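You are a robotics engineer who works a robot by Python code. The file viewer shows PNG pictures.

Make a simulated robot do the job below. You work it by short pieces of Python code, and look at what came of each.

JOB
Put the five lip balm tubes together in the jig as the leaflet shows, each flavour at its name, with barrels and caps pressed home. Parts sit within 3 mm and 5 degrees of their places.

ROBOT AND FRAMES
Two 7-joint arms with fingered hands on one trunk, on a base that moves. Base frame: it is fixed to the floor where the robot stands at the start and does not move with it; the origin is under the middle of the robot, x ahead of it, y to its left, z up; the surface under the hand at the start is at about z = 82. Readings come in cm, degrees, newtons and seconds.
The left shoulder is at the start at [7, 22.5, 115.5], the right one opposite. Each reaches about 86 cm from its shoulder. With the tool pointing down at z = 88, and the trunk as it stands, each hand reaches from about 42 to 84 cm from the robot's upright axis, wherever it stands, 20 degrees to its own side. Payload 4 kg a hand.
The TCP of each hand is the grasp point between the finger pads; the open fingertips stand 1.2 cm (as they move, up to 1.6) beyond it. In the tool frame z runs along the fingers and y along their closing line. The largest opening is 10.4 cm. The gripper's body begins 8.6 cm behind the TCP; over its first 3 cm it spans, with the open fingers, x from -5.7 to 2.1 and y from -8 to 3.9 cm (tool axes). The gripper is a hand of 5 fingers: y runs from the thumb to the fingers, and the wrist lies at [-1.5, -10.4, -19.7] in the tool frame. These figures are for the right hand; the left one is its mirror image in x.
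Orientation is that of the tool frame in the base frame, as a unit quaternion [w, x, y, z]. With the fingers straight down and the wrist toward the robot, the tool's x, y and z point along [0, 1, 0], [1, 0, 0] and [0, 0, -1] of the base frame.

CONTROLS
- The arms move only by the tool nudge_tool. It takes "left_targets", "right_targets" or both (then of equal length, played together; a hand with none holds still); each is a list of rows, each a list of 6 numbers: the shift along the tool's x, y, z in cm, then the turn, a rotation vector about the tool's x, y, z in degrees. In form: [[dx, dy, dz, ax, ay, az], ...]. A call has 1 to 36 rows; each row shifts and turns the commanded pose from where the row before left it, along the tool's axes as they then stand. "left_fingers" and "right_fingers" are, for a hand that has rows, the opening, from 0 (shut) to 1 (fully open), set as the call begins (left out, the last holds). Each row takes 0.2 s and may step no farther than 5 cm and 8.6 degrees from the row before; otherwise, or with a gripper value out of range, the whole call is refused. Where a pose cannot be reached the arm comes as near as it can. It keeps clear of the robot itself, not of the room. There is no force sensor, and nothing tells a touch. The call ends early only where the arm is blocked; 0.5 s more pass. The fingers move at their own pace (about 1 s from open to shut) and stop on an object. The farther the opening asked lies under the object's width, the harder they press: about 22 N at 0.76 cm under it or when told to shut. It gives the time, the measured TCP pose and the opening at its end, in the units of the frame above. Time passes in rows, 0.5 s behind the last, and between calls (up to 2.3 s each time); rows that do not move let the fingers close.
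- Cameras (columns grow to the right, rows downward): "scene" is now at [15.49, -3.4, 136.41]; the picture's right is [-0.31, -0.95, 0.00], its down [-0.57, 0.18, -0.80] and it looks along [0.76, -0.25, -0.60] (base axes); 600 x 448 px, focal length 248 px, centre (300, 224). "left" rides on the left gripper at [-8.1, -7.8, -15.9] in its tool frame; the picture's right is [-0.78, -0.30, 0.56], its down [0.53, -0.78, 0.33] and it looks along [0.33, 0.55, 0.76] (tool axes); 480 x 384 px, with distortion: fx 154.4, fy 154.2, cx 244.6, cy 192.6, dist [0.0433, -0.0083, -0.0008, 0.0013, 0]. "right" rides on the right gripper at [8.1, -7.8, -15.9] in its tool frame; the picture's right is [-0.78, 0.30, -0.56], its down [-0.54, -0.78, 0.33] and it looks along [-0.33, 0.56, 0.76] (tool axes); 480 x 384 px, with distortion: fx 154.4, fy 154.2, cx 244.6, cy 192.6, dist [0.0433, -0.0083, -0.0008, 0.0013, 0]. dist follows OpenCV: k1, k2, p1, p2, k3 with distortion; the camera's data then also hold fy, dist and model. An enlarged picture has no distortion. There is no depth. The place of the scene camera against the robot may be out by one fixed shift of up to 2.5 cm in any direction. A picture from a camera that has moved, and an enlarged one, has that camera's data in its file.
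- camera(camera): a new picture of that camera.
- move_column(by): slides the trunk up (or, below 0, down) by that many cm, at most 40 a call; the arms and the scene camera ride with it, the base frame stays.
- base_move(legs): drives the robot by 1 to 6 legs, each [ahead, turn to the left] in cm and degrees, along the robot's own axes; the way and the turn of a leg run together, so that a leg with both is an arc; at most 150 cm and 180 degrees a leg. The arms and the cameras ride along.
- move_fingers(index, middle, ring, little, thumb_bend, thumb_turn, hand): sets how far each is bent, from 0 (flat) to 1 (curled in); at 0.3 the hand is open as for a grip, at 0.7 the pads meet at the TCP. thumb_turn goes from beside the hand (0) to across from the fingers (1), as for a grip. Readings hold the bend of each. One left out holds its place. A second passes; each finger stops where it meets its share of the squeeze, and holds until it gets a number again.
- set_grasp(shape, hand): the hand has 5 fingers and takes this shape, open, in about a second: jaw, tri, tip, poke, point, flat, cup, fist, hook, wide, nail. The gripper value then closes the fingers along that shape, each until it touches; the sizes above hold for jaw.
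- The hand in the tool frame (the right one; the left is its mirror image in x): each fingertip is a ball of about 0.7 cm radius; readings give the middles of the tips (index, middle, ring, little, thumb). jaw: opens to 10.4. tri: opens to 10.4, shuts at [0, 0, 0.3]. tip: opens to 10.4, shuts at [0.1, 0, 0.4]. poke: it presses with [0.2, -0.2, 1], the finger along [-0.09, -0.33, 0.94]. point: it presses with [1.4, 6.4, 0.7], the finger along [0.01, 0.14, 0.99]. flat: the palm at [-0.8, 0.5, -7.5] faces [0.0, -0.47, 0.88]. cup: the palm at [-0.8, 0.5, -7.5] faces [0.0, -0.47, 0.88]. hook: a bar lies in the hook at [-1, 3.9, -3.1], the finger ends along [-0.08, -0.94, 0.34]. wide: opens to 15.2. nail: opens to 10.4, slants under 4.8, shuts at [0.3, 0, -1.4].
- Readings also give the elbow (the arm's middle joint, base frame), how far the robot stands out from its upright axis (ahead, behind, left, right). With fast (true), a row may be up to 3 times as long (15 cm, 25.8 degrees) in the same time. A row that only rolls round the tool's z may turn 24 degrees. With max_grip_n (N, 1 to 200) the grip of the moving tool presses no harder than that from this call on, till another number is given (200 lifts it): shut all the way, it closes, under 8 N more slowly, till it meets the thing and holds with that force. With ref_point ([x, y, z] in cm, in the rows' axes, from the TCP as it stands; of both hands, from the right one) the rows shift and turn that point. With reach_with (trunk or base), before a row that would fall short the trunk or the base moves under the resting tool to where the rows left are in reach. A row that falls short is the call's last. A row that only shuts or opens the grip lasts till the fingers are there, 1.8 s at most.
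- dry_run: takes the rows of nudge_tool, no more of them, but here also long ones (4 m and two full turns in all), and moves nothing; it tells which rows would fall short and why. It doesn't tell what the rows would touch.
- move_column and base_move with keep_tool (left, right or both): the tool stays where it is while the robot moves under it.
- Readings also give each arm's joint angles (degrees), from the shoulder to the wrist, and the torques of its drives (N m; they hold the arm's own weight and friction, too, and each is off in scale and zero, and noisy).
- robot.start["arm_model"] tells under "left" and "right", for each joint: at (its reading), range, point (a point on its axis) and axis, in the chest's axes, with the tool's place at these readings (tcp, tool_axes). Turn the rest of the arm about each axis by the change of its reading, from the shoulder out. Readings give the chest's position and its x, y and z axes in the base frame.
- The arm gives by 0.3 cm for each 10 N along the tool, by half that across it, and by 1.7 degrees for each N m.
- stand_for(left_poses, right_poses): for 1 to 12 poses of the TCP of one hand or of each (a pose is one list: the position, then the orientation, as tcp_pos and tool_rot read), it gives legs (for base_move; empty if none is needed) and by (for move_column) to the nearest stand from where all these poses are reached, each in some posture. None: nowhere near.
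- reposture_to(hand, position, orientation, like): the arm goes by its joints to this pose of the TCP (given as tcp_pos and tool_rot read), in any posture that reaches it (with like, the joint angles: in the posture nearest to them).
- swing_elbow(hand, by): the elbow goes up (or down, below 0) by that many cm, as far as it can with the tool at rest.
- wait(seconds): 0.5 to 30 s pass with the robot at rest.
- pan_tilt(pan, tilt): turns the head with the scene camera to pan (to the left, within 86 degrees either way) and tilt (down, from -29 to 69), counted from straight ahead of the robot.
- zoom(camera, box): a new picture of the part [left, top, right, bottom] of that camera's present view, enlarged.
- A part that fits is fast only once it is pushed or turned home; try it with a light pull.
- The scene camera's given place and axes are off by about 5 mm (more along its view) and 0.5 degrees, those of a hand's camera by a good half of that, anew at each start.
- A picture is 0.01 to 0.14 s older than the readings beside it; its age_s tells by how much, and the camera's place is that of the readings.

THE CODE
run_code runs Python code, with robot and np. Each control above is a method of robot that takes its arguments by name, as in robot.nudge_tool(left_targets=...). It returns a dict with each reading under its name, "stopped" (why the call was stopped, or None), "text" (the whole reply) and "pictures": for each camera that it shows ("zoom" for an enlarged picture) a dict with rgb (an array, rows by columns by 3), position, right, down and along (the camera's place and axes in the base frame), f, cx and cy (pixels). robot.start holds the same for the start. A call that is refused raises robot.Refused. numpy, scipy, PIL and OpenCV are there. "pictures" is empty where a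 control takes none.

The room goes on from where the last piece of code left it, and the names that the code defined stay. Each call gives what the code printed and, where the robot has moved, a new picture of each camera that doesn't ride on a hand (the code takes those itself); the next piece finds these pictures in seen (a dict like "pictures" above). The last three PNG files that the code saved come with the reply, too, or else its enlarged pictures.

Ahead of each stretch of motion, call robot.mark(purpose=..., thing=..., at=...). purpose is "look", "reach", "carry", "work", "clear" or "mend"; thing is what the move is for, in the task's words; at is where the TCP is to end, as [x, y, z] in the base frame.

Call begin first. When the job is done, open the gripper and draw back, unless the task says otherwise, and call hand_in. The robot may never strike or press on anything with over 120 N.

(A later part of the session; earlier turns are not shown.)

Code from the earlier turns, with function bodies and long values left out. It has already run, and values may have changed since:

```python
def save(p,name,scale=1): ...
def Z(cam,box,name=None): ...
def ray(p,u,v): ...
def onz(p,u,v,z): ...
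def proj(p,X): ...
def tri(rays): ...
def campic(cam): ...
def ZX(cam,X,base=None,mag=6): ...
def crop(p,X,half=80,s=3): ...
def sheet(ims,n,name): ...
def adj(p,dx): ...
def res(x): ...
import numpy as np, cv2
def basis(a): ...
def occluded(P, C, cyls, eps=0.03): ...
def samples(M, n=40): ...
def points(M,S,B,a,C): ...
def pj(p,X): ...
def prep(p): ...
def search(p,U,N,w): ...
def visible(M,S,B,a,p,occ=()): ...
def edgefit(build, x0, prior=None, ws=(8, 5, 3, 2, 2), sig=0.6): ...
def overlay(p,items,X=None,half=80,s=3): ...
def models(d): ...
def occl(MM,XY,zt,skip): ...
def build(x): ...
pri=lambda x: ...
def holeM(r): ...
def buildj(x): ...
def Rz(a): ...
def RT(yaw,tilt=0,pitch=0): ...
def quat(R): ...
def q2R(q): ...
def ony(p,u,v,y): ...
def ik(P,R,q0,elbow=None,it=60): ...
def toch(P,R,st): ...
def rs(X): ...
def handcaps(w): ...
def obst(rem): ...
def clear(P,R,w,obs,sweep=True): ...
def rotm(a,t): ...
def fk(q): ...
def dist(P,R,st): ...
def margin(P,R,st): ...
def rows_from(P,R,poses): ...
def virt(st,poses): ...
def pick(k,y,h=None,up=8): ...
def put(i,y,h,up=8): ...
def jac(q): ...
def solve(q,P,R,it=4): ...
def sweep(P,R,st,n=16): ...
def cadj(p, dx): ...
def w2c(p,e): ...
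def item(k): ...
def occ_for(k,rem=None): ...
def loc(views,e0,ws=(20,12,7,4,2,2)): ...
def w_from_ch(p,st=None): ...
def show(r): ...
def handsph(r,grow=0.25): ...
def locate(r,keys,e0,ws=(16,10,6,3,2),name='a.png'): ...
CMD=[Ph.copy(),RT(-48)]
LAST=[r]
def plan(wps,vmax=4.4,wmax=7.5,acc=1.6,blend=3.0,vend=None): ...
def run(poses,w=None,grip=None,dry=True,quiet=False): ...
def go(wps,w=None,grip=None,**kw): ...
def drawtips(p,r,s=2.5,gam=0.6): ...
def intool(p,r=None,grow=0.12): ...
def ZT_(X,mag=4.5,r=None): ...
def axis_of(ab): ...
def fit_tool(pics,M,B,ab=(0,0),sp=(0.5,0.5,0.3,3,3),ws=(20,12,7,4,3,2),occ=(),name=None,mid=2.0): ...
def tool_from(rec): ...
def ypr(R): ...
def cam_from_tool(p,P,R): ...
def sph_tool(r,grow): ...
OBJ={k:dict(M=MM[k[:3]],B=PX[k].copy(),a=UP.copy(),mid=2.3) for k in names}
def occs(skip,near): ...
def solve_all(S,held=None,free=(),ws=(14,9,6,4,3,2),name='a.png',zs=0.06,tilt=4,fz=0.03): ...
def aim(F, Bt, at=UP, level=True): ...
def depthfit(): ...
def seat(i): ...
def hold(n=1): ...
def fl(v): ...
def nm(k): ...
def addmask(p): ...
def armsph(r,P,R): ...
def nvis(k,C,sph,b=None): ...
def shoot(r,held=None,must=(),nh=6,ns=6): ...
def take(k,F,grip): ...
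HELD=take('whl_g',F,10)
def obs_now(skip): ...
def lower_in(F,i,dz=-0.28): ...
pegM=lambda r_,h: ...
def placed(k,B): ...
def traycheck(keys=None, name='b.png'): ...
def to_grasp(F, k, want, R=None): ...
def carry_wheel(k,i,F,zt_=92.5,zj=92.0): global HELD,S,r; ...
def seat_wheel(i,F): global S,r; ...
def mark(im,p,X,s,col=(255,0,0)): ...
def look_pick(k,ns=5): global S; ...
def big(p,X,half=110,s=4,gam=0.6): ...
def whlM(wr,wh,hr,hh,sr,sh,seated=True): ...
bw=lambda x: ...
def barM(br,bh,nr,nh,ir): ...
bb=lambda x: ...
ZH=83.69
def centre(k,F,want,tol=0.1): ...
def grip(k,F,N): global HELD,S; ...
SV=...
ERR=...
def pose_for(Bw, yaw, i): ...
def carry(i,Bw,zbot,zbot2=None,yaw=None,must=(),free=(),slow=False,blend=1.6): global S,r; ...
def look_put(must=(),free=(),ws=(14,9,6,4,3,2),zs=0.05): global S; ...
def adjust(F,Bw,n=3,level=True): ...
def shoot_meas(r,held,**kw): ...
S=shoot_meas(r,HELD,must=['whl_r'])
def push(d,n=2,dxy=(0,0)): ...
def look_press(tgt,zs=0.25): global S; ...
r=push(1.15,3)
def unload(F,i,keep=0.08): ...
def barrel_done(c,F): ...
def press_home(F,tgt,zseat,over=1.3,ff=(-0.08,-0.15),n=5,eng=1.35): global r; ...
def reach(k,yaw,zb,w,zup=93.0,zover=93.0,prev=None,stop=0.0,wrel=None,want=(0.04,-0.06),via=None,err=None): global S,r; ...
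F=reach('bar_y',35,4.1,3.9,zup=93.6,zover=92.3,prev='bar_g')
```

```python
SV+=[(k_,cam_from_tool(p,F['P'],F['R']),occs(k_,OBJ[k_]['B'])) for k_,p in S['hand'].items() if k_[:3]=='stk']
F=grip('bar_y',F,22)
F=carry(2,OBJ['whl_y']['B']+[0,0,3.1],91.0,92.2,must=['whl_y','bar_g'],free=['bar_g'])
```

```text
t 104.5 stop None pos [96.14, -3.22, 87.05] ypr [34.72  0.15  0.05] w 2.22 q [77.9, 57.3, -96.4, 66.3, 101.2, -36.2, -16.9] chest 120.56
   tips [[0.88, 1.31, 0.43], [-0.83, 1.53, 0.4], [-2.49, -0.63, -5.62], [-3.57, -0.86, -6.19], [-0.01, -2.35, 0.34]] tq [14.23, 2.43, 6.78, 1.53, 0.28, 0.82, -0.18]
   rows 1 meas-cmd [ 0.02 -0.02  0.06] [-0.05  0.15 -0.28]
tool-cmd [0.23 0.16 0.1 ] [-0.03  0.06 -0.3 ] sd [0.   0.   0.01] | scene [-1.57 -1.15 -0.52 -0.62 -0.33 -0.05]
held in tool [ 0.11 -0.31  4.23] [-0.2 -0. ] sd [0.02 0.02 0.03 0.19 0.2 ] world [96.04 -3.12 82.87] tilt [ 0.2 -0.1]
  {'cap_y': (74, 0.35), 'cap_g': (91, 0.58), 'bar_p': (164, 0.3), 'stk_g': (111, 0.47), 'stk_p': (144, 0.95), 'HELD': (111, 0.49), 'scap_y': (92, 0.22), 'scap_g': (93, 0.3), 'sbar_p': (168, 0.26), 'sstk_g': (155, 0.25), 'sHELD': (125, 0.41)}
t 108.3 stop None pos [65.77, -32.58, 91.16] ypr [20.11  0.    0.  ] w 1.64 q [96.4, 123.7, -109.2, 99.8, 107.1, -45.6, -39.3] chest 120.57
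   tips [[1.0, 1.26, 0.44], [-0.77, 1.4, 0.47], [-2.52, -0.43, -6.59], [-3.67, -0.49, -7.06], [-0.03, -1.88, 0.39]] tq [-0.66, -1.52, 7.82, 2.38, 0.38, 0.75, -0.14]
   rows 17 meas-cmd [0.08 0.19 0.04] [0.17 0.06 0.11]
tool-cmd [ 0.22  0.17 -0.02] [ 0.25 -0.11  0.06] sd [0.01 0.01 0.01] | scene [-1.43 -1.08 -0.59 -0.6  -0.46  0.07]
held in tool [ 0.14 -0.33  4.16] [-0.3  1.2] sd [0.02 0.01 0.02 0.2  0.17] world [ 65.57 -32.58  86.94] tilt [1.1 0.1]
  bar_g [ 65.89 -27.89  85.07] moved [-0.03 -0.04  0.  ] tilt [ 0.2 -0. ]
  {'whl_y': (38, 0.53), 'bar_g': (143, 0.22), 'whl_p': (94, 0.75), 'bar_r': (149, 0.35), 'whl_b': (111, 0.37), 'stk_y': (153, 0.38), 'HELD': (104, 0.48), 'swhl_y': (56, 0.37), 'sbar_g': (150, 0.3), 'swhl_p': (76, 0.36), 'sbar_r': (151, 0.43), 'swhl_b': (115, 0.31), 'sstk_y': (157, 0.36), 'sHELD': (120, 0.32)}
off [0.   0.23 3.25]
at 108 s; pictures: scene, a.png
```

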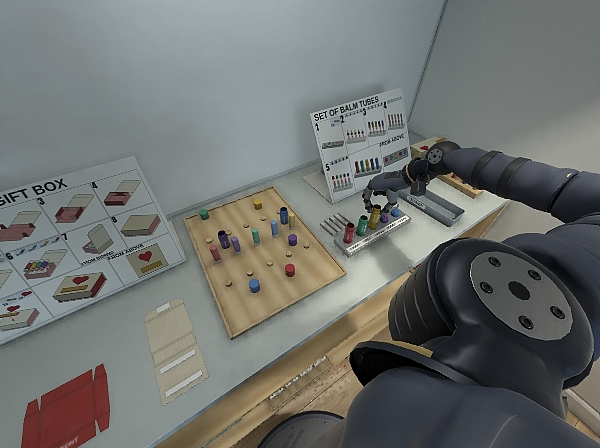

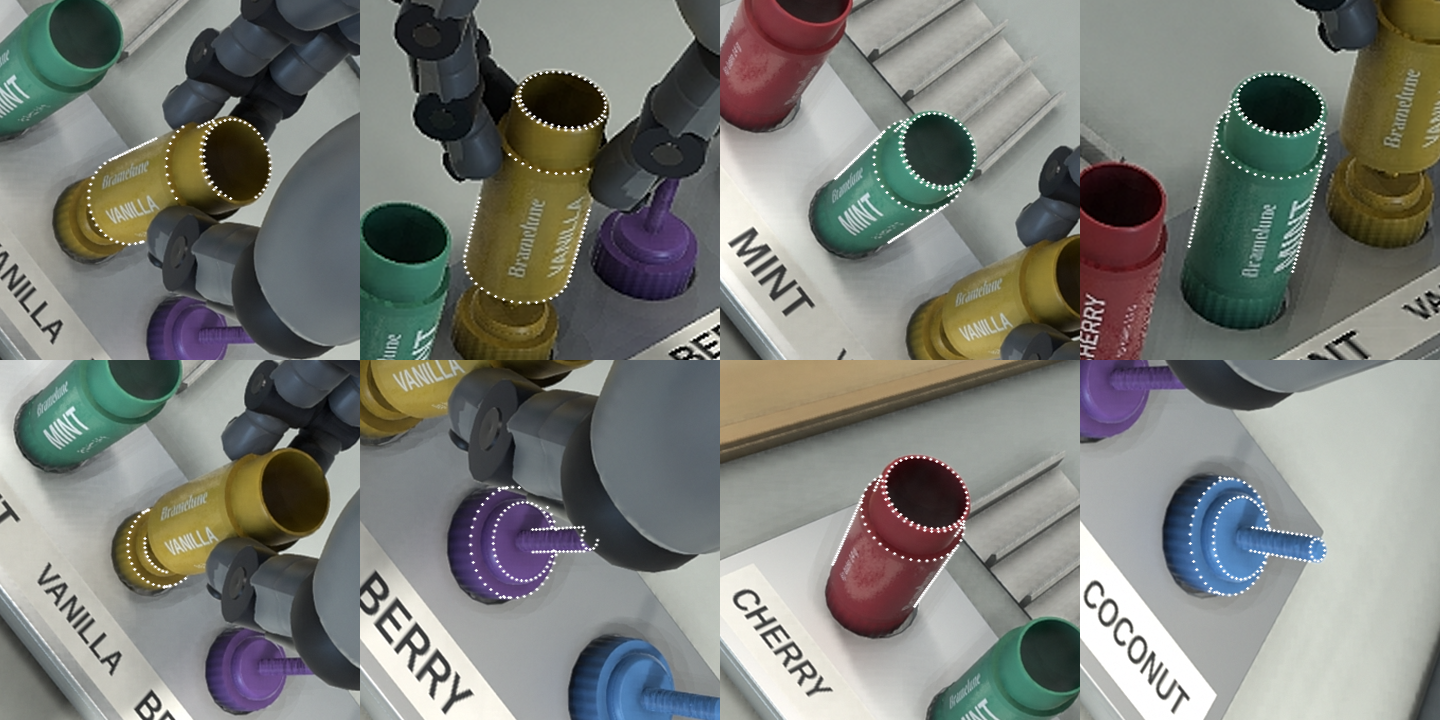

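```python
F=press_home(F,'whl_y',ZH+1.376)
traycheck()
ob=obs_now('bar_p'); print([(y,round(clear(OBJ['bar_p']['B']+[0,0,4.1],RT(y),3.7,ob),2)) for y in range(50,96,5)])
ob=obs_now('bar_b'); print([(y,round(clear(OBJ['bar_b']['B']+[0,0,4.1],RT(y),3.7,ob),2)) for y in range(50,96,5)])
```

```text
t 110.2 stop None pos [65.68, -32.9, 89.03] ypr [20.06 -1.48 -0.92] w 1.68 q [98.7, 123.6, -114.4, 97.9, 108.4, -41.7, -43.4] chest 120.54
   tips [[0.91, 1.31, 0.3], [-0.9, 1.4, 0.33], [-2.52, -0.43, -6.59], [-3.67, -0.49, -7.06], [-0.03, -1.88, 0.39]] tq [-4.55, -1.09, 1.63, 1.16, -0.54, -0.02, -0.32]
   rows 7 meas-cmd [0.15 0.26 1.08] [-0.25 -0.56  0.04]
tool-cmd [-0.04  0.03  0.  ] [ 0.06 -0.11 -0.04] sd [0.   0.   0.01] | scene [-1.45 -1.09 -0.59 -0.59 -0.44  0.09]
held in tool [ 0.25 -0.37  3.89] [-1.8  2. ] sd [0.02 0.02 0.03 0.31 0.26] world [ 65.53 -32.78  85.11] tilt [ 0.6 -0.7]
  {'whl_y': (0, 0), 'whl_p': (41, 1.05), 'bar_g': (149, 0.3), 'whl_b': (111, 0.32), 'bar_r': (149, 0.44), 'stk_y': (157, 0.36), 'HELD': (99, 0.45), 'swhl_y': (1, 0.88), 'sbar_g': (149, 0.33), 'swhl_b': (89, 0.43), 'sbar_r': (151, 0.43), 'sstk_y': (159, 0.4), 'scap_p': (92, 0.26), 'sHELD': (114, 0.41)}
tool-CMD [0.31 0.29 1.06] off [-0.04  0.03  1.42]
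tray check: 12 seen, doubtful: [] hidden: []
[(50, np.float64(0.67)), (55, np.float64(0.9)), (60, np.float64(1.14)), (65, np.float64(1.39)), (70, np.float64(1.65)), (75, np.float64(1.91)), (80, np.float64(1.89)), (85, np.float64(1.64)), (90, np.float64(1.4)), (95, np.float64(1.17))]
[(50, np.float64(0.84)), (55, np.float64(1.09)), (60, np.float64(1.35)), (65, np.float64(1.6)), (70, np.float64(1.84)), (75, np.float64(2.08)), (80, np.float64(2.05)), (85, np.float64(1.86)), (90, np.float64(1.7)), (95, np.float64(1.57))]
at 110 s; pictures: scene, a.png
```

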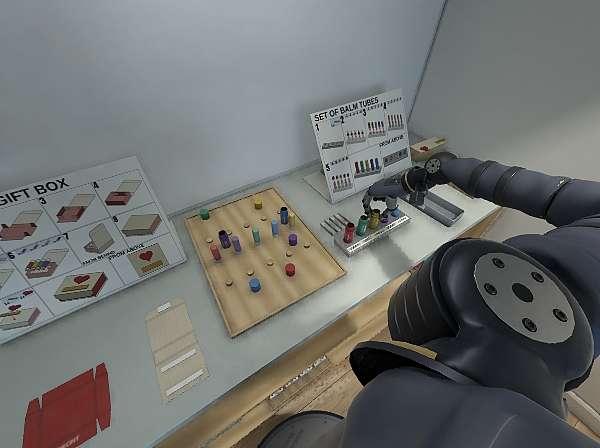

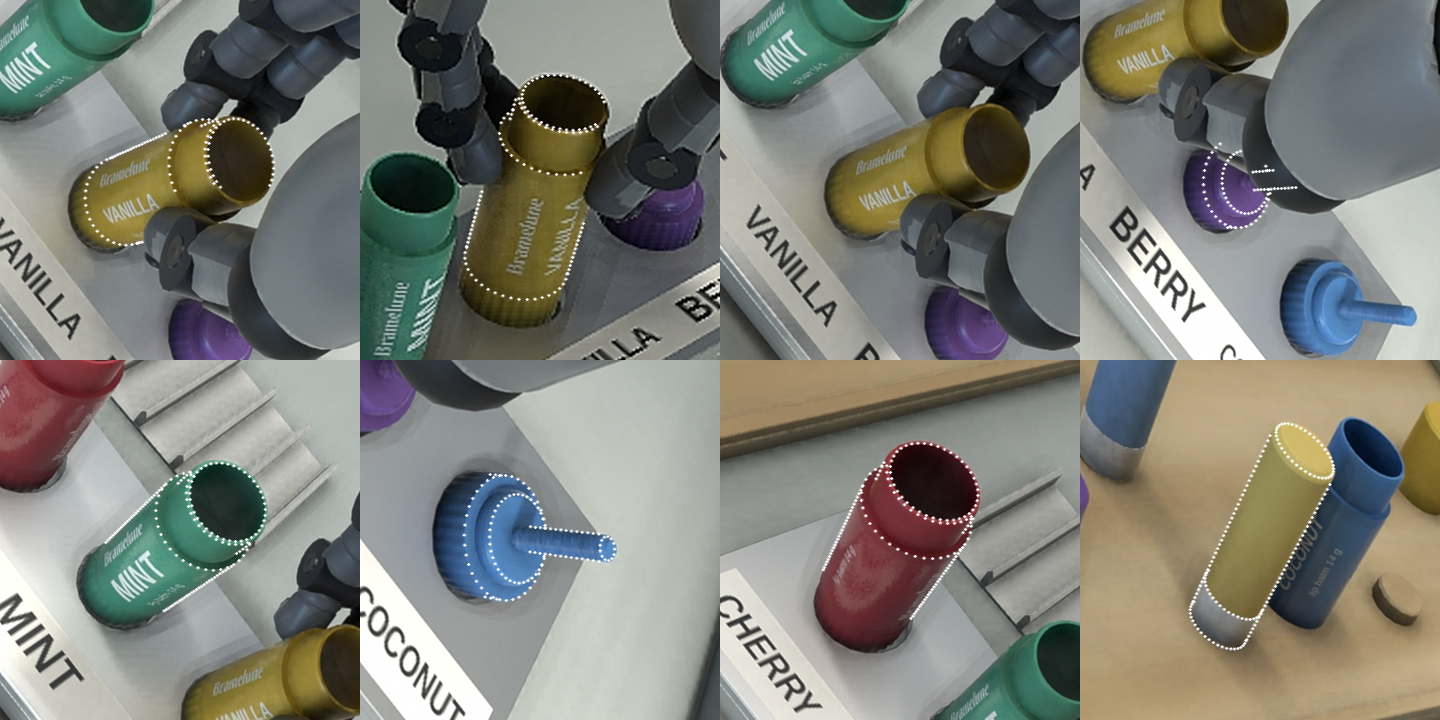

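```python
def take(k,F,grip):
    Bt=F['R'].T@(OBJ[k]['B']-F['P'])
    r=run(hold(2),w=0,grip=grip,dry=False)
    o=OBJ.pop(k); 
    return dict(M=o['M'],B=np.array([Bt[0],-0.2,Bt[2]]),ab=np.zeros(2),mid=o['mid'],k=k)
unload(F,2); barrel_done('y',F)
F=reach('bar_p',70,4.1,3.8,zup=93.6,zover=92.3,prev='bar_y')
```

```text
t 116.1 stop None pos [86.99, 6.8, 87.02] ypr [70.08 -0.02 -0.11] w 3.84 q [83.3, 57.0, -104.5, 80.7, 117.9, -40.1, -47.9] chest 120.34
   tips [[0.9, 2.66, 0.4], [-0.83, 2.64, 0.39], [-2.51, -0.72, -5.49], [-3.63, -0.93, -6.21], [0.03, -2.75, 0.31]] tq [14.22, 1.51, 7.51, 1.69, 0.38, 0.71, -0.13]
   rows 16 meas-cmd [0.05 0.28 0.03] [-0.02 -0.11  0.08]
tool-cmd [ 0.22  0.43 -0.02] [ 0.18 -0.15  0.38] sd [0.   0.   0.02] | scene [-1.59 -1.22 -0.42 -0.69 -0.34 -0.01]
  bar_p [87.11  6.65 82.87] moved [-0.05 -0.01  0.03] tilt [ 0.2 -0.2]
  {'bar_p': (151, 0.62), 'stk_p': (144, 0.87), 'stk_r': (146, 0.64), 'stk_g': (142, 0.53), 'sbar_p': (171, 0.41), 'sstk_p': (157, 0.77), 'sstk_r': (161, 0.55), 'sstk_g': (155, 0.24), 'sstk_b': (156, 0.3)}
part in tool [-0.05 -0.32  4.14]
at 116 s; pictures: scene, a.png
```

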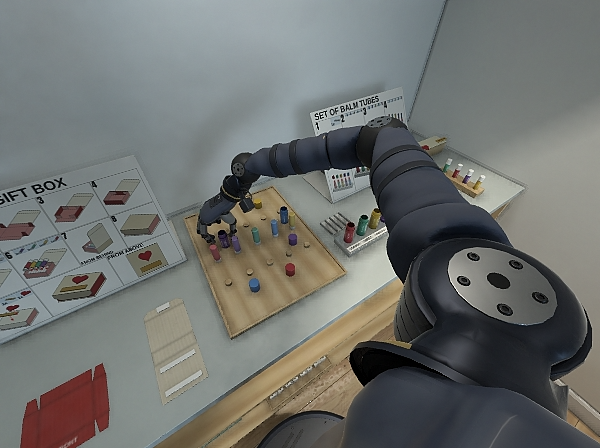

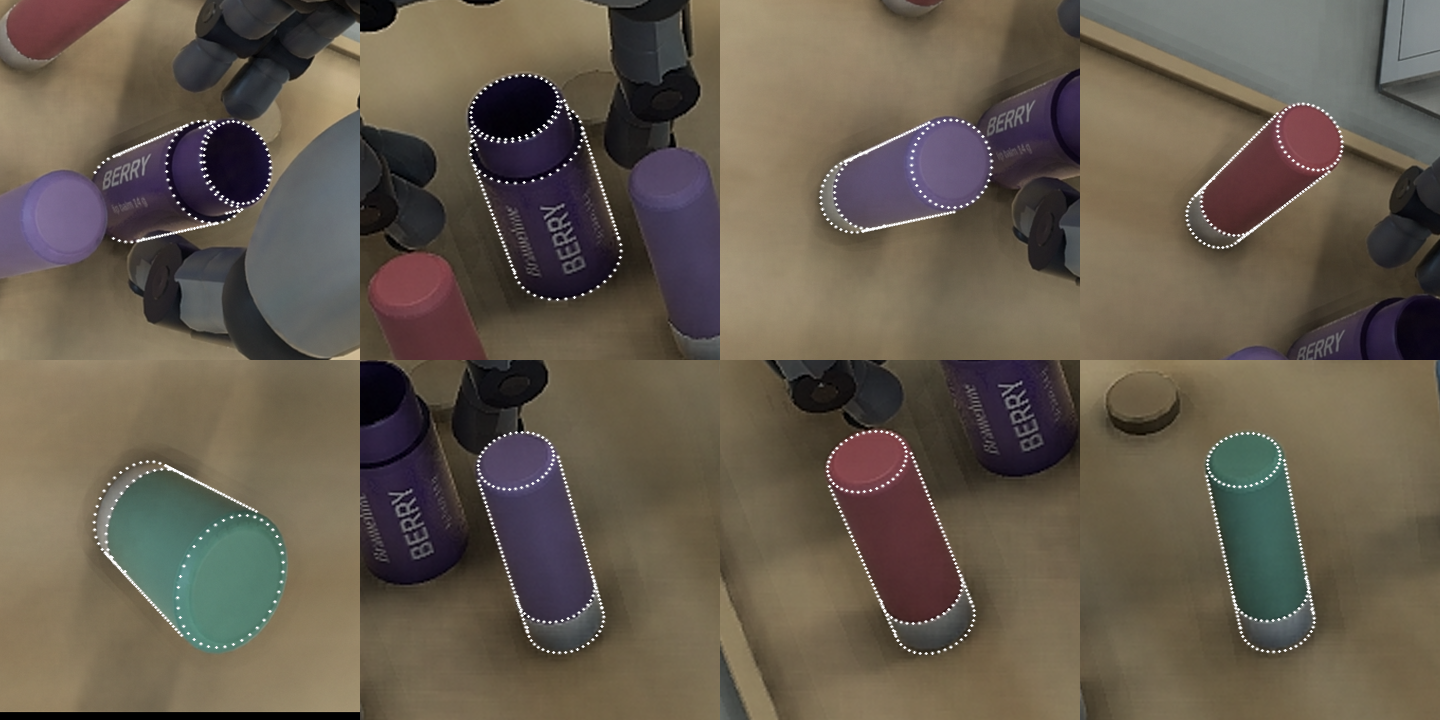

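```python
SV+=[(k_,cam_from_tool(p,F['P'],F['R']),occs(k_,OBJ[k_]['B'])) for k_,p in S['hand'].items() if k_[:3]=='stk']
F=centre('bar_p',F,[0.05,-0.2,4.12],tol=0.1)
F=grip('bar_p',F,22)
F=carry(3,OBJ['whl_p']['B']+[0,0,3.1],91.4,92.6,must=['whl_p','bar_y'],free=['bar_y'])
```

```text
tool-cmd [ 0.28  0.31 -0.03] [ 0.29 -0.15  0.37] sd [0.   0.   0.02] | scene [-1.61 -1.11 -0.49 -0.61 -0.31 -0.  ]
  bar_p [87.11  6.64 82.86] moved [-0.   -0.    0.02] tilt [ 0.2 -0.2]
  {'bar_p': (160, 0.62), 'stk_p': (140, 0.98), 'stk_r': (150, 0.59), 'stk_g': (141, 0.55)}
part in tool [ 0.14 -0.12  4.11]
t 118.5 stop None pos [87.17, 6.47, 87.08] ypr [70.08 -0.02 -0.11] w 1.61 q [83.1, 57.1, -104.3, 80.4, 118.2, -40.3, -48.4] chest 120.34
   tips [[0.87, 1.47, 0.4], [-0.97, 1.5, 0.42], [-2.49, -0.69, -6.27], [-3.58, -0.64, -6.79], [-0.07, -1.76, 0.36]] tq [14.04, 1.08, 7.62, 1.53, 0.46, 0.59, -0.16]
   rows 2 meas-cmd [0.18 0.1  0.1 ] [-0.02 -0.11  0.08]
tool-cmd [0.22 0.28 0.07] [ 0.32 -0.28  0.19] sd [0.01 0.01 0.02] | scene [-1.58 -1.23 -0.43 -0.7  -0.34  0.01]
held in tool [ 0.14 -0.44  4.08] [-0.7  5. ] sd [0.04 0.04 0.03 0.38 0.42] world [86.95  6.31 82.96] tilt [2.1 4.2]
  {'stk_p': (133, 0.65), 'stk_r': (146, 0.4), 'stk_g': (67, 0.82), 'HELD': (82, 0.8), 'sstk_p': (157, 0.74), 'sstk_r': (161, 0.54), 'sstk_g': (152, 0.21), 'sstk_b': (153, 0.32), 'sHELD': (102, 0.77)}
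t 122.7 stop None pos [65.08, -37.7, 90.88] ypr [20.16 -5.1  -0.5 ] w 1.56 q [104.3, 126.1, -110.7, 89.4, 114.7, -50.9, -54.1] chest 119.91
   tips [[0.87, 1.47, 0.4], [-0.97, 1.5, 0.42], [-2.54, -0.38, -6.51], [-3.67, -0.66, -7.08], [-0.07, -1.76, 0.36]] tq [-2.39, -3.48, 8.17, 2.92, 0.53, 0.7, -0.14]
   rows 19 meas-cmd [0.06 0.24 0.06] [0.2  0.01 0.15]
tool-cmd [0.26 0.22 0.07] [ 0.28 -0.09  0.07] sd [0.01 0.   0.01] | scene [-1.48 -1.08 -0.62 -0.58 -0.42  0.13]
held in tool [-0.03 -0.15  4.05] [0.8 1.4] sd [0.02 0.01 0.02 0.2  0.17] world [ 65.51 -37.71  86.85] tilt [-4.  -0.1]
  bar_y [ 65.48 -32.8   85.07] moved [-0.05 -0.01  0.  ] tilt [ 0.8 -0.2]
  {'whl_p': (48, 0.45), 'bar_y': (150, 0.22), 'whl_b': (85, 0.74), 'bar_g': (147, 0.5), 'bar_r': (150, 0.39), 'stk_y': (153, 0.5), 'HELD': (113, 0.59), 'swhl_p': (59, 0.35), 'sbar_y': (152, 0.24), 'swhl_b': (61, 0.44), 'sbar_g': (148, 0.31), 'sbar_r': (151, 0.45), 'sstk_y': (160, 0.49), 'sHELD': (121, 0.36)}
off [0.33 0.1  3.16]
at 123 s; pictures: scene, a.png
```

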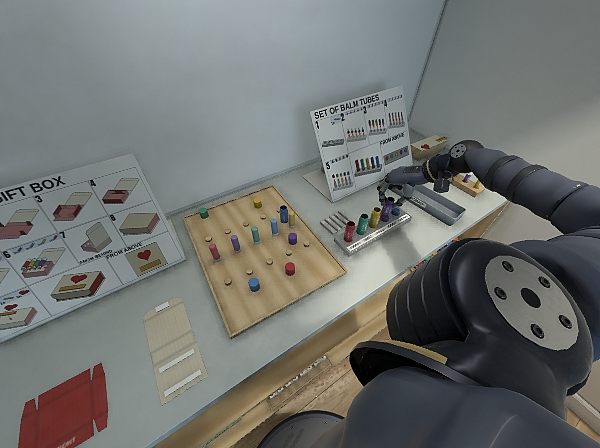

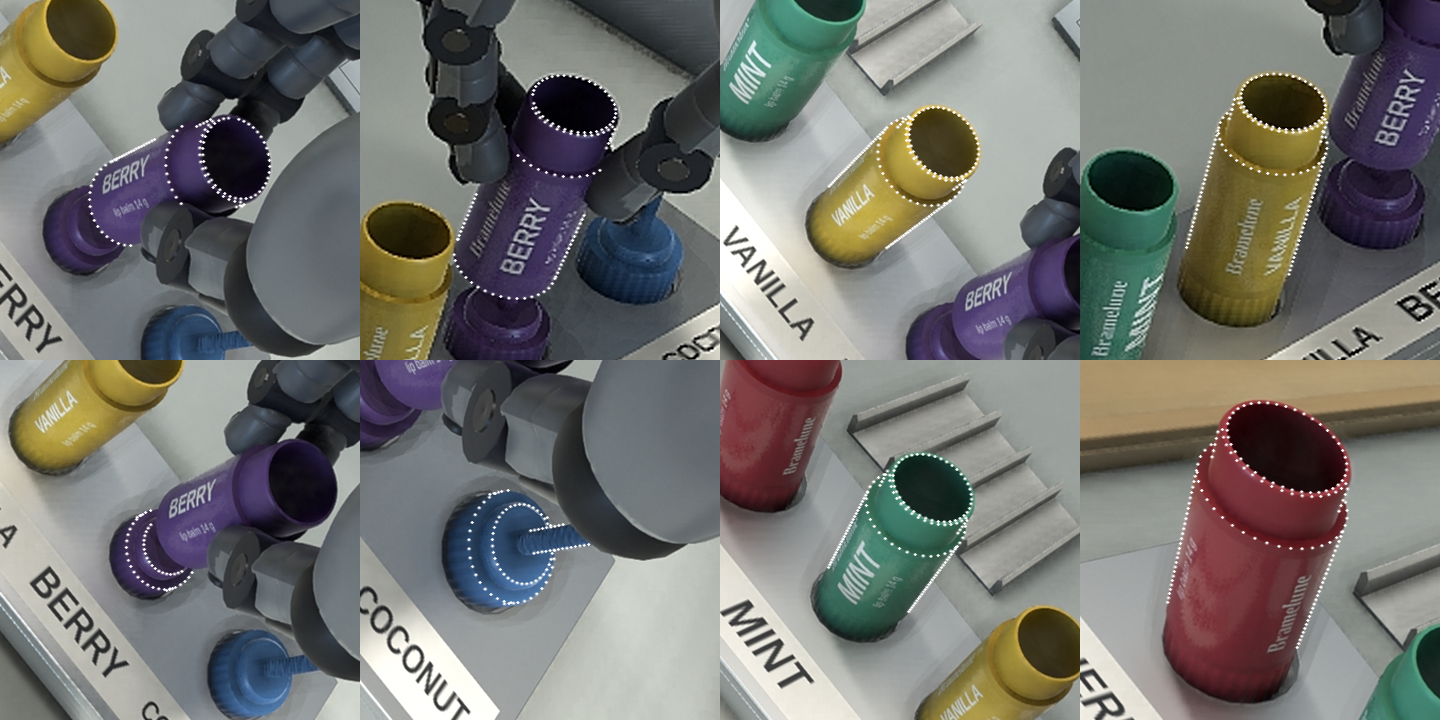

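```python
r=run(adjust(F,OBJ['whl_p']['B']+[0,0,2.95],n=3))
F=look_put(must=['whl_p'],ws=(10,6,4,3,2))
```

```text
t 123.6 stop None pos [65.01, -37.85, 90.71] ypr [20.1  -1.26  0.6 ] w 1.59 q [101.8, 123.6, -109.8, 88.1, 113.5, -52.6, -51.1] chest 119.91
   tips [[1.01, 1.4, 0.37], [-0.97, 1.5, 0.42], [-2.54, -0.38, -6.51], [-3.67, -0.66, -7.08], [-0.07, -1.76, 0.36]] tq [-1.83, -2.64, 7.04, 2.16, 0.41, 0.54, -0.2]
   rows 3 meas-cmd [0.04 0.19 0.09] [ 0.01 -0.04  0.14]
tool-cmd [0.19 0.19 0.09] [ 0.02 -0.13 -0.01] sd [0.01 0.   0.01] | scene [-1.51 -1.09 -0.62 -0.58 -0.41  0.21]
held in tool [-0.02 -0.17  4.  ] [0.9 1.3] sd [0.02 0.02 0.02 0.2  0.17] world [ 65.09 -37.86  86.72] tilt [-0.2  0.3]
  {'whl_p': (22, 1.18), 'whl_b': (52, 0.71), 'bar_y': (146, 0.55), 'bar_g': (146, 0.31), 'bar_r': (149, 0.55), 'stk_y': (152, 0.54), 'HELD': (109, 0.58), 'swhl_p': (50, 0.98), 'swhl_b': (48, 0.41), 'sbar_y': (152, 0.55), 'sbar_g': (149, 0.33), 'sbar_r': (151, 0.55), 'sstk_y': (161, 0.48), 'sHELD': (125, 0.32)}
off [-0.09 -0.05  3.03]
at 124 s; pictures: scene, a.png
```

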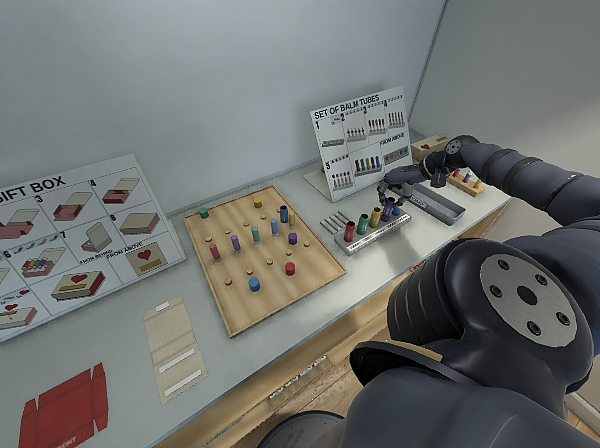

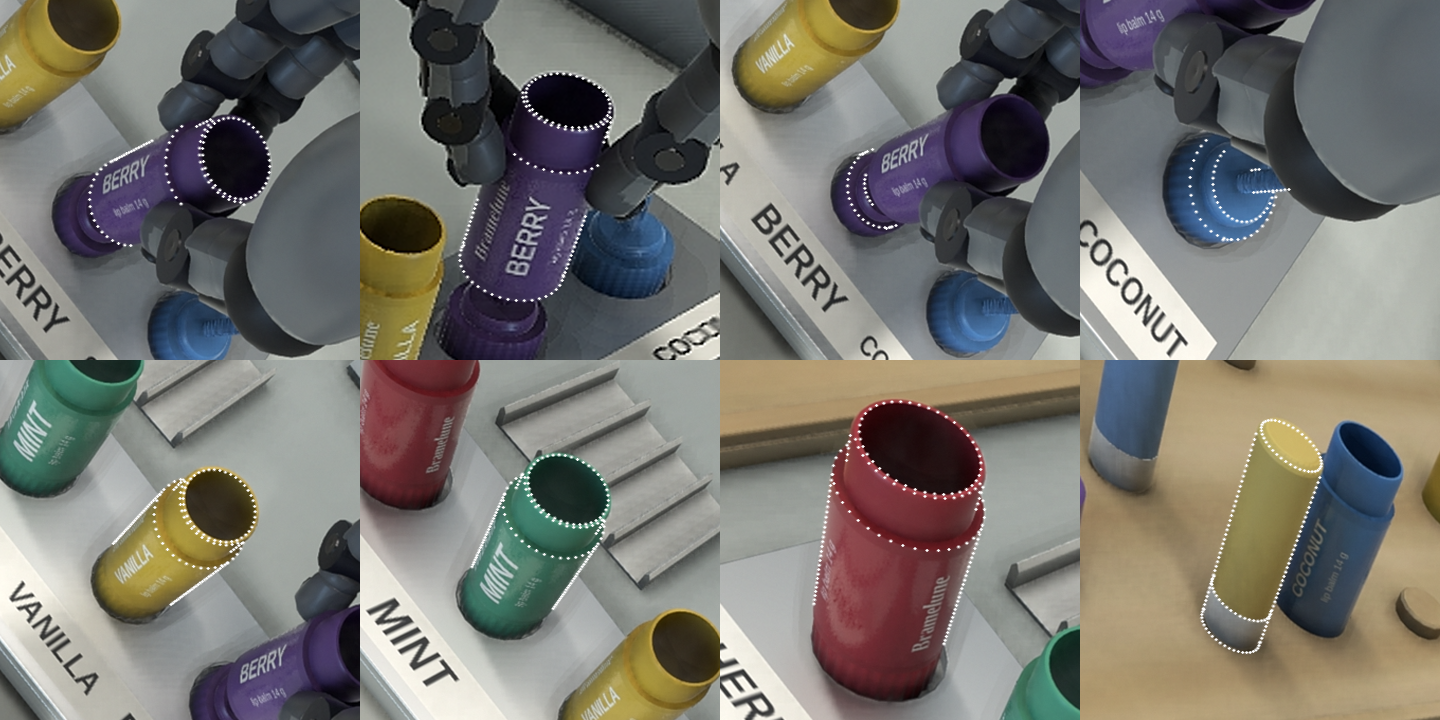

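```python
def look_put(must=(),free=(),ws=(14,9,6,4,3,2),zs=0.05):
    global S
    S=shoot(LAST[0],HELD,must=must)
    F=solve_all(S,HELD,free=[k_ for k_ in free if k_ in S['hand'] or k_ in S['scene']],zs=zs,ws=ws,fz=0.02)
    HELD['B'],HELD['ab']=F['Bt'],F['ab']
    for k_,(B,a) in F['free'].items(): OBJ[k_]['B'][:2]=B[:2]; OBJ[k_]['a']=a
    print('off',(F['B']-OBJ[must[0]]['B']).round(2)); return F
F=look_put(must=['whl_p','bar_y'],free=['bar_y'],ws=(6,4,3,2))
F=press_home(F,'whl_p',ZH+1.376)
traycheck()
```

```text
tool-cmd [0.19 0.18 0.11] [-0.03 -0.14  0.02] sd [0.01 0.01 0.01] | scene [-1.49 -1.07 -0.6  -0.58 -0.42  0.15]
held in tool [-0.02 -0.15  4.  ] [0.9 1.2] sd [0.02 0.02 0.03 0.19 0.16] world [ 65.11 -37.86  86.72] tilt [-0.3  0.3]
  bar_y [ 65.47 -32.8   85.07] moved [-0.01  0.    0.  ] tilt [ 0.8 -0.1]
  {'whl_p': (24, 1.34), 'bar_y': (148, 0.16), 'whl_b': (53, 0.58), 'bar_g': (148, 0.42), 'bar_r': (150, 0.51), 'stk_y': (156, 0.42), 'HELD': (108, 0.59), 'swhl_p': (51, 0.71), 'sbar_y': (151, 0.23), 'swhl_b': (45, 0.41), 'sbar_g': (148, 0.24), 'sbar_r': (151, 0.47), 'sstk_y': (162, 0.44), 'sHELD': (126, 0.3)}
off [-0.07 -0.05  3.03]
t 125.4 stop None pos [65.12, -37.93, 88.96] ypr [19.78 -1.54  0.8 ] w 1.68 q [103.9, 122.7, -114.3, 85.9, 114.9, -50.4, -53.7] chest 119.96
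   tips [[1.01, 1.4, 0.37], [-0.81, 1.53, 0.36], [-2.54, -0.38, -6.51], [-3.67, -0.66, -7.08], [-0.07, -1.76, 0.36]] tq [-4.65, -2.06, 1.23, 1.71, -0.79, -0.16, -0.35]
   rows 7 meas-cmd [0.14 0.24 1.3 ] [-0.06 -0.49 -0.18]
tool-cmd [-0.05  0.07 -0.06] [-0.04 -0.3   0.01] sd [0.01 0.   0.01] | scene [-1.59 -1.13 -0.58 -0.61 -0.34  0.14]
held in tool [-0.26  0.03  3.81] [ 3.1 -0.7] sd [0.03 0.04 0.04 0.37 0.38] world [ 65.48 -38.01  85.08] tilt [-3.1  1.4]
  {'whl_p': (10, 0.49), 'bar_y': (146, 0.16), 'bar_g': (144, 0.45), 'bar_r': (150, 0.51), 'stk_y': (149, 0.48), 'cap_p': (90, 0.53), 'HELD': (82, 0.56), 'swhl_p': (10, 1.46), 'sbar_y': (151, 0.28), 'sbar_g': (148, 0.25), 'sbar_r': (151, 0.48), 'sstk_y': (161, 0.41), 'scap_p': (91, 0.3), 'sHELD': (94, 0.73)}
tool-CMD [0.28 0.31 1.22] off [ 0.31 -0.2   1.39]
tray check: 11 seen, doubtful: [] hidden: []
at 125 s; pictures: scene, a.png
```

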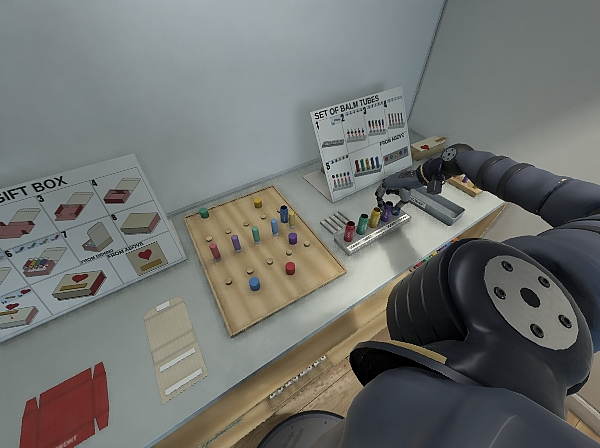

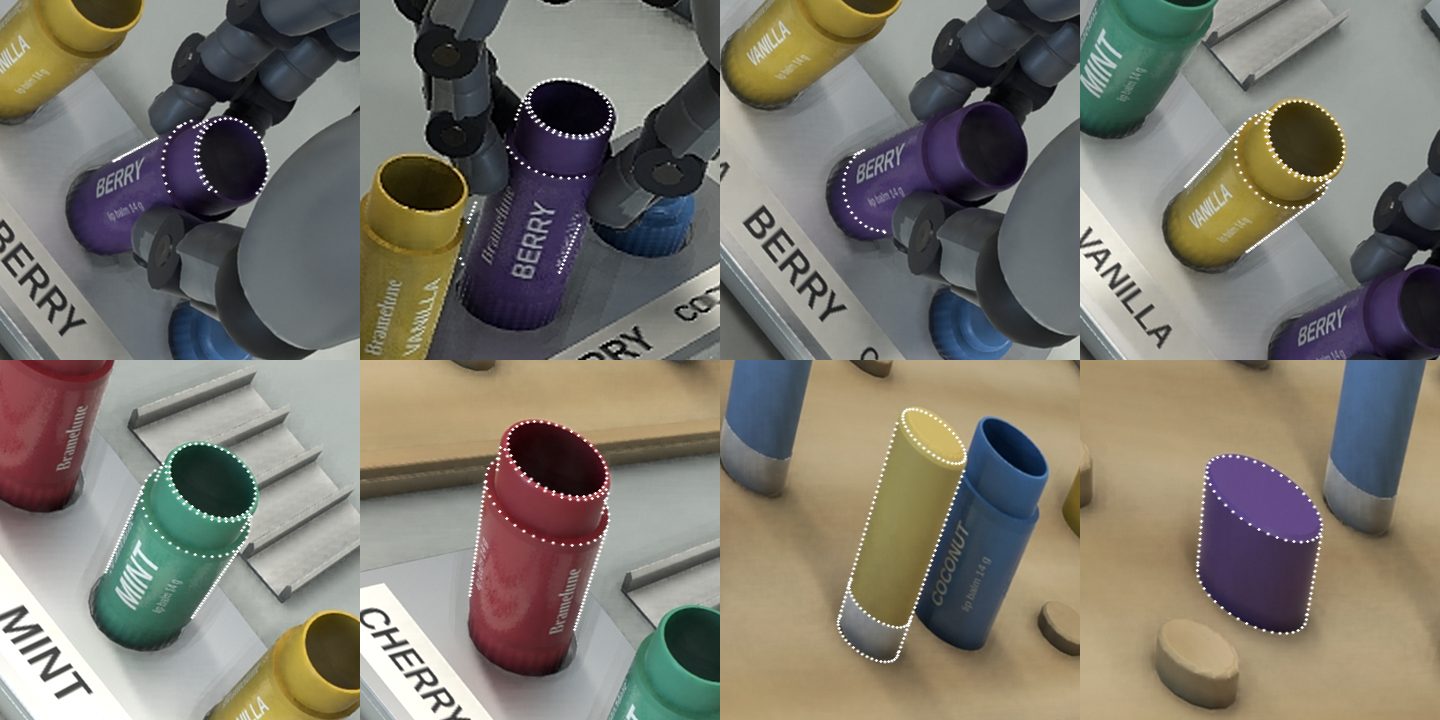

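```python
unload(F,3); top=F['B']+5.66*F['a']; barrel_done('p',F); OBJ['bar_p']['B'][:2]=top[:2]
F=reach('bar_b',70,4.1,3.8,zup=93.6,zover=92.6,prev='bar_p',want=(0.05,-0.2),err=np.array([0.22,0.25,-0.03]))
```

```text
t 131.1 stop None pos [84.61, -12.75, 86.98] ypr [70.3  0.   0. ] w 3.87 q [87.3, 73.4, -112.3, 71.6, 137.8, -52.3, -79.9] chest 120.42
   tips [[0.9, 2.56, 0.4], [-0.92, 2.73, 0.46], [-2.52, -0.65, -5.58], [-3.63, -0.74, -6.19], [0.01, -2.71, 0.24]] tq [11.18, 1.14, 6.88, 0.83, 0.65, 0.15, -0.13]
   rows 14 meas-cmd [-0.08  0.15  0.02] [0.  0.  0.3]
tool-cmd [ 0.19  0.31 -0.02] [-0.04 -0.27  0.15] sd [0.01 0.01 0.02] | scene [-1.55 -1.1  -0.36 -0.62 -0.37  0.06]
  bar_b [ 84.76 -12.82  82.85] moved [-0.03  0.    0.01] tilt [-0.1 -0.1]
  {'bar_b': (148, 0.68), 'stk_y': (134, 0.83), 'stk_b': (149, 0.32), 'cap_p': (80, 0.63), 'stk_g': (141, 0.77), 'stk_p': (125, 0.93), 'sbar_b': (174, 0.42), 'sstk_y': (148, 0.38), 'sstk_b': (162, 0.34), 'scap_p': (91, 0.28), 'scap_y': (92, 0.27)}
part in tool [ 0.05 -0.26  4.11]
at 131 s; pictures: scene, a.png
```

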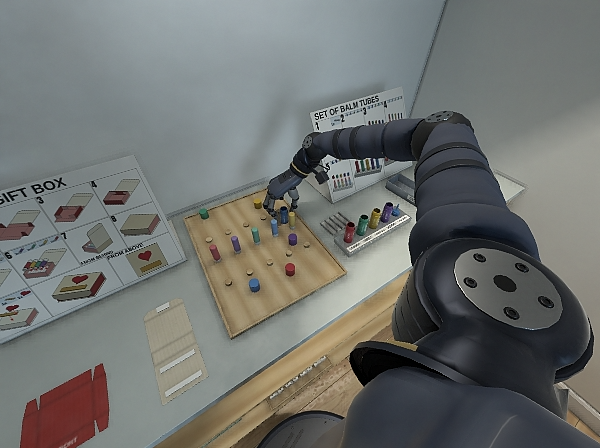

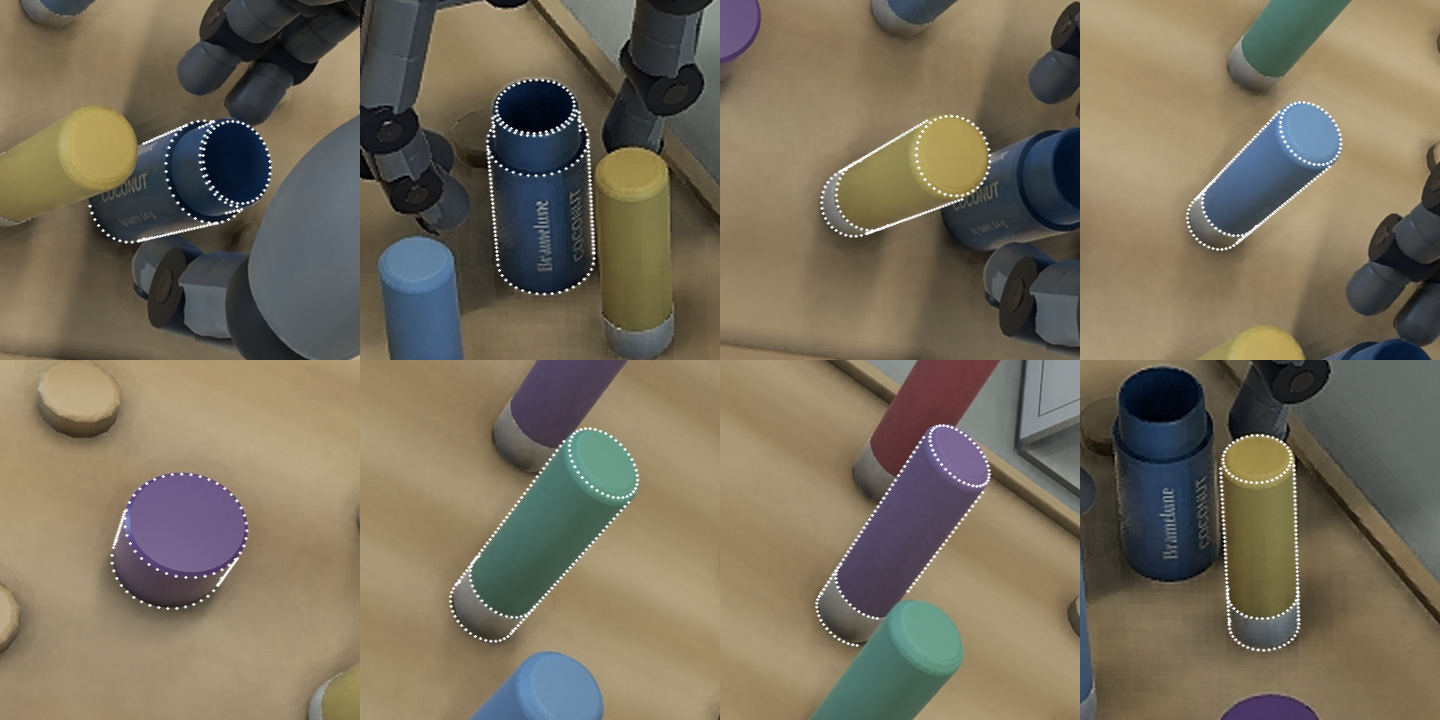

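```python
SV+=[(k_,cam_from_tool(p,F['P'],F['R']),occs(k_,OBJ[k_]['B'])) for k_,p in S['hand'].items() if k_[:3]=='stk']
HELD=take('bar_b',F,22); HELD['B']=np.array([0.05,-0.27,HELD['B'][2]-0.05]); HELD['ab']=np.array([0.0,1.2])
for i in (2,3,4): ERR[i]=np.array([0.22,0.17,0.05])
F=carry(4,OBJ['whl_b']['B']+[0,0,3.1],91.4,92.3,must=['whl_b','bar_p'],free=['bar_p'])
```

```text
t 132.6 stop None pos [84.68, -12.79, 87.08] ypr [70.19 -0.11  0.02] w 1.97 q [87.4, 73.5, -112.3, 71.6, 137.8, -52.4, -79.8] chest 120.42
   tips [[0.98, 1.46, 0.39], [-0.91, 1.56, 0.28], [-2.48, -0.74, -5.88], [-3.64, -0.82, -6.48], [-0.01, -1.65, 0.3]] tq [10.42, 0.58, 6.81, 0.69, 0.72, 0.24, -0.18]
   rows 2 meas-cmd [-0.01  0.11  0.12] [ 0.11 -0.02  0.19]
t 136.1 stop None pos [64.97, -43.12, 90.67] ypr [20.36 -1.49  0.06] w 1.85 q [109.8, 121.1, -111.0, 75.0, 113.9, -60.6, -59.4] chest 119.66
   tips [[0.78, 1.49, 0.3], [-1.01, 1.68, 0.29], [-2.64, -0.36, -6.56], [-3.7, -0.49, -7.11], [0.02, -1.71, 0.3]] tq [-0.93, -5.54, 7.68, 2.82, 0.64, 0.6, -0.17]
   rows 16 meas-cmd [ 0.13 -0.12 -0.14] [ 0.16 -0.25  0.36]
tool-cmd [ 0.24 -0.03 -0.07] [ 0.22 -0.35  0.08] sd [0.01 0.01 0.01] | scene [-1.56 -1.12 -0.61 -0.61 -0.36  0.16]
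held in tool [-0.18 -0.11  4.11] [2.2 1.1] sd [0.02 0.02 0.03 0.2  0.18] world [ 65.14 -43.19  86.63] tilt [-1.2  1.8]
  bar_p [ 65.   -37.79  85.08] moved [-0.18  0.08  0.01] tilt [ 0.6 -0.1]
  {'whl_b': (44, 0.52), 'bar_p': (148, 0.21), 'bar_y': (149, 0.4), 'bar_g': (148, 0.64), 'bar_r': (147, 0.54), 'stk_y': (150, 0.22), 'HELD': (99, 0.5), 'swhl_b': (58, 0.37), 'sbar_p': (149, 0.23), 'sbar_y': (152, 0.33), 'sbar_g': (148, 0.28), 'sbar_r': (151, 0.45), 'sstk_y': (162, 0.39), 'sHELD': (120, 0.44)}
off [ 0.27 -0.35  2.94]
at 136 s; pictures: scene, a.png
```

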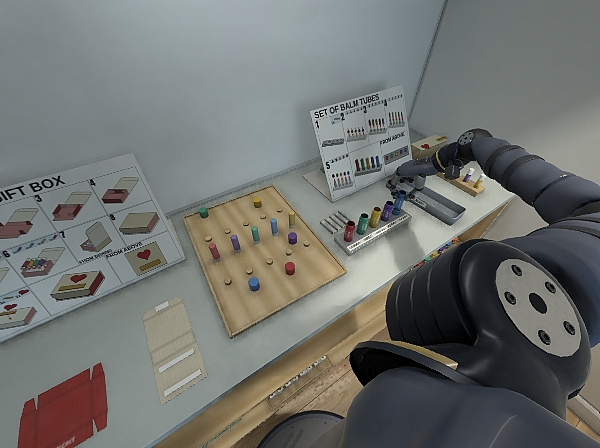

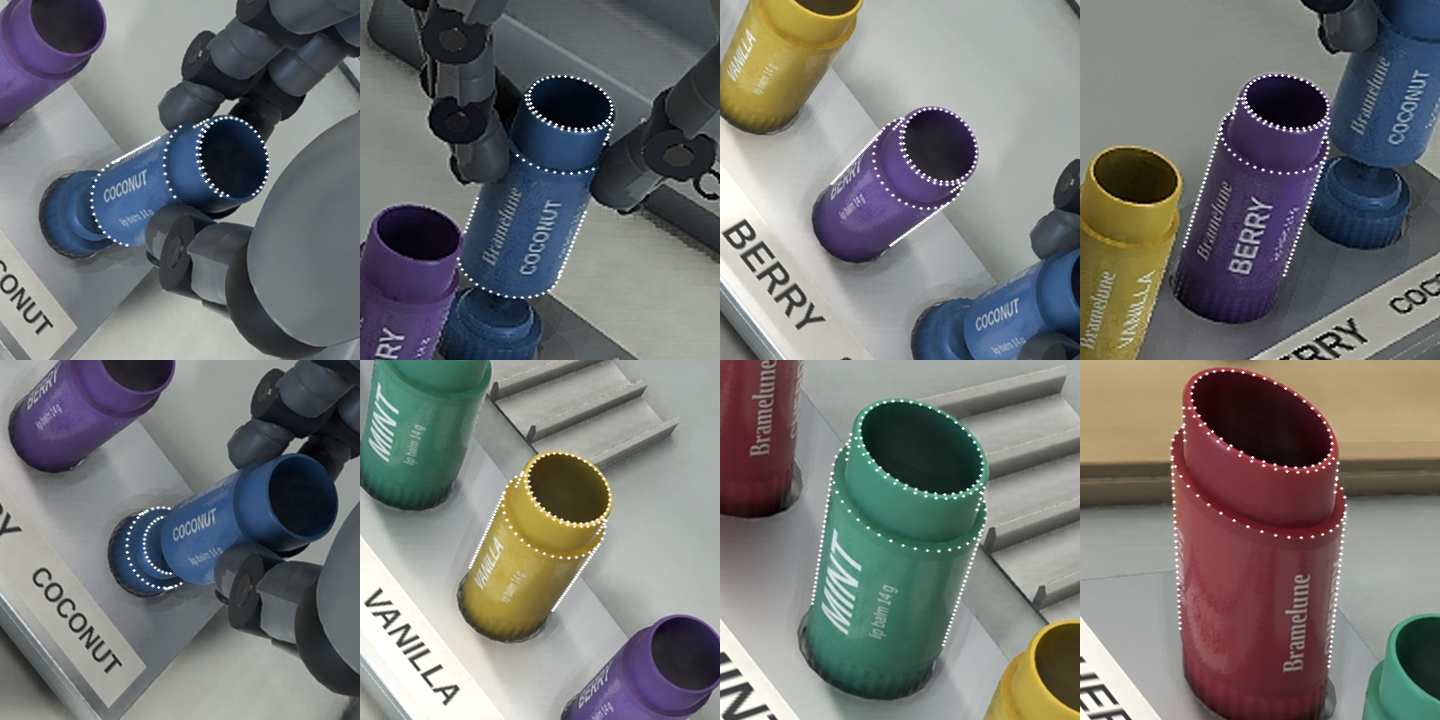

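```python
r=run(adjust(F,OBJ['whl_b']['B']+[0,0,2.9],n=2))
F=look_put(must=['whl_b'],ws=(10,6,4,3,2))
off=F['B']-OBJ['whl_b']['B']
if np.hypot(*off[:2])<0.2:
    def look_press(tgt,zs=0.25):
        global S
        o=OBJ.pop(tgt)
        try:
            S=shoot_meas(LAST[0],HELD); F=solve_all(S,HELD,zs=zs,ws=(18,12,8,5,3,2),tilt=1.5)
        finally: OBJ[tgt]=o
        HELD['B'],HELD['ab']=F['Bt'],F['ab']
        print('tool-CMD',(F['P']-CMD[0]).round(2),'off',(F['B']-OBJ[tgt]['B']).round(2)); return F
    F=press_home(F,'whl_b',ZH+1.376,over=1.2)
    traycheck()
```

```text
t 136.7 stop None pos [64.78, -42.77, 90.77] ypr [20.1  -0.78  2.08] w 1.85 q [109.6, 120.4, -111.1, 74.0, 114.8, -62.2, -58.8] chest 119.66
   tips [[0.78, 1.49, 0.3], [-1.01, 1.68, 0.29], [-2.64, -0.36, -6.56], [-3.7, -0.49, -7.11], [0.02, -1.71, 0.3]] tq [-1.25, -5.68, 7.79, 2.53, 0.64, 0.38, -0.09]
   rows 2 meas-cmd [ 0.13  0.01 -0.  ] [ 0.03 -0.07  0.13]
tool-cmd [ 0.25  0.03 -0.07] [ 0.03 -0.2   0.03] sd [0.01 0.   0.01] | scene [-1.49 -1.15 -0.6  -0.63 -0.41  0.17]
held in tool [-0.22 -0.12  4.12] [2.7 1.4] sd [0.02 0.02 0.02 0.2  0.18] world [ 64.87 -42.84  86.58] tilt [0.2 0.7]
  {'whl_b': (31, 0.72), 'bar_p': (146, 0.28), 'bar_y': (150, 0.36), 'bar_g': (145, 0.61), 'bar_r': (146, 0.54), 'stk_y': (148, 0.23), 'HELD': (104, 0.53), 'swhl_b': (48, 0.57), 'sbar_p': (151, 0.27), 'sbar_y': (151, 0.35), 'sbar_g': (150, 0.27), 'sbar_r': (151, 0.49), 'sstk_y': (162, 0.35), 'sHELD': (112, 0.38)}
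off [0.   0.   2.89]
t 138.5 stop None pos [64.7, -42.73, 88.97] ypr [20.17 -1.69  2.58] w 1.8 q [112.5, 119.8, -115.8, 71.0, 117.0, -61.0, -62.0] chest 119.8
   tips [[0.86, 1.48, 0.28], [-0.99, 1.52, 0.4], [-2.64, -0.36, -6.56], [-3.7, -0.49, -7.11], [0.02, -1.71, 0.3]] tq [-4.04, -3.61, 1.91, 2.19, -0.73, 0.0, -0.35]
   rows 7 meas-cmd [0.14 0.26 0.91] [ 0.06 -0.56  0.21]
tool-cmd [ 0.01 -0.04  0.02] [ 0.02  0.02 -0.16] sd [0.01 0.   0.01] | scene [-1.56 -1.09 -0.57 -0.6  -0.35  0.14]
held in tool [-0.16 -0.18  3.87] [2.4 2. ] sd [0.02 0.03 0.03 0.29 0.28] world [ 64.84 -42.77  85.09] tilt [ 0.3 -0.1]
  {'bar_p': (148, 0.18), 'bar_y': (147, 0.39), 'bar_g': (147, 0.55), 'bar_r': (148, 0.61), 'stk_y': (149, 0.38), 'cap_p': (92, 0.5), 'HELD': (92, 0.53), 'sbar_p': (150, 0.29), 'sbar_y': (151, 0.33), 'sbar_g': (148, 0.29), 'sbar_r': (151, 0.5), 'sstk_y': (162, 0.39), 'scap_p': (92, 0.32), 'sHELD': (99, 0.38)}
tool-CMD [0.36 0.22 0.91] off [-0.03  0.07  1.4 ]
tray check: 10 seen, doubtful: [] hidden: []
at 138 s; pictures: scene, a.png
```

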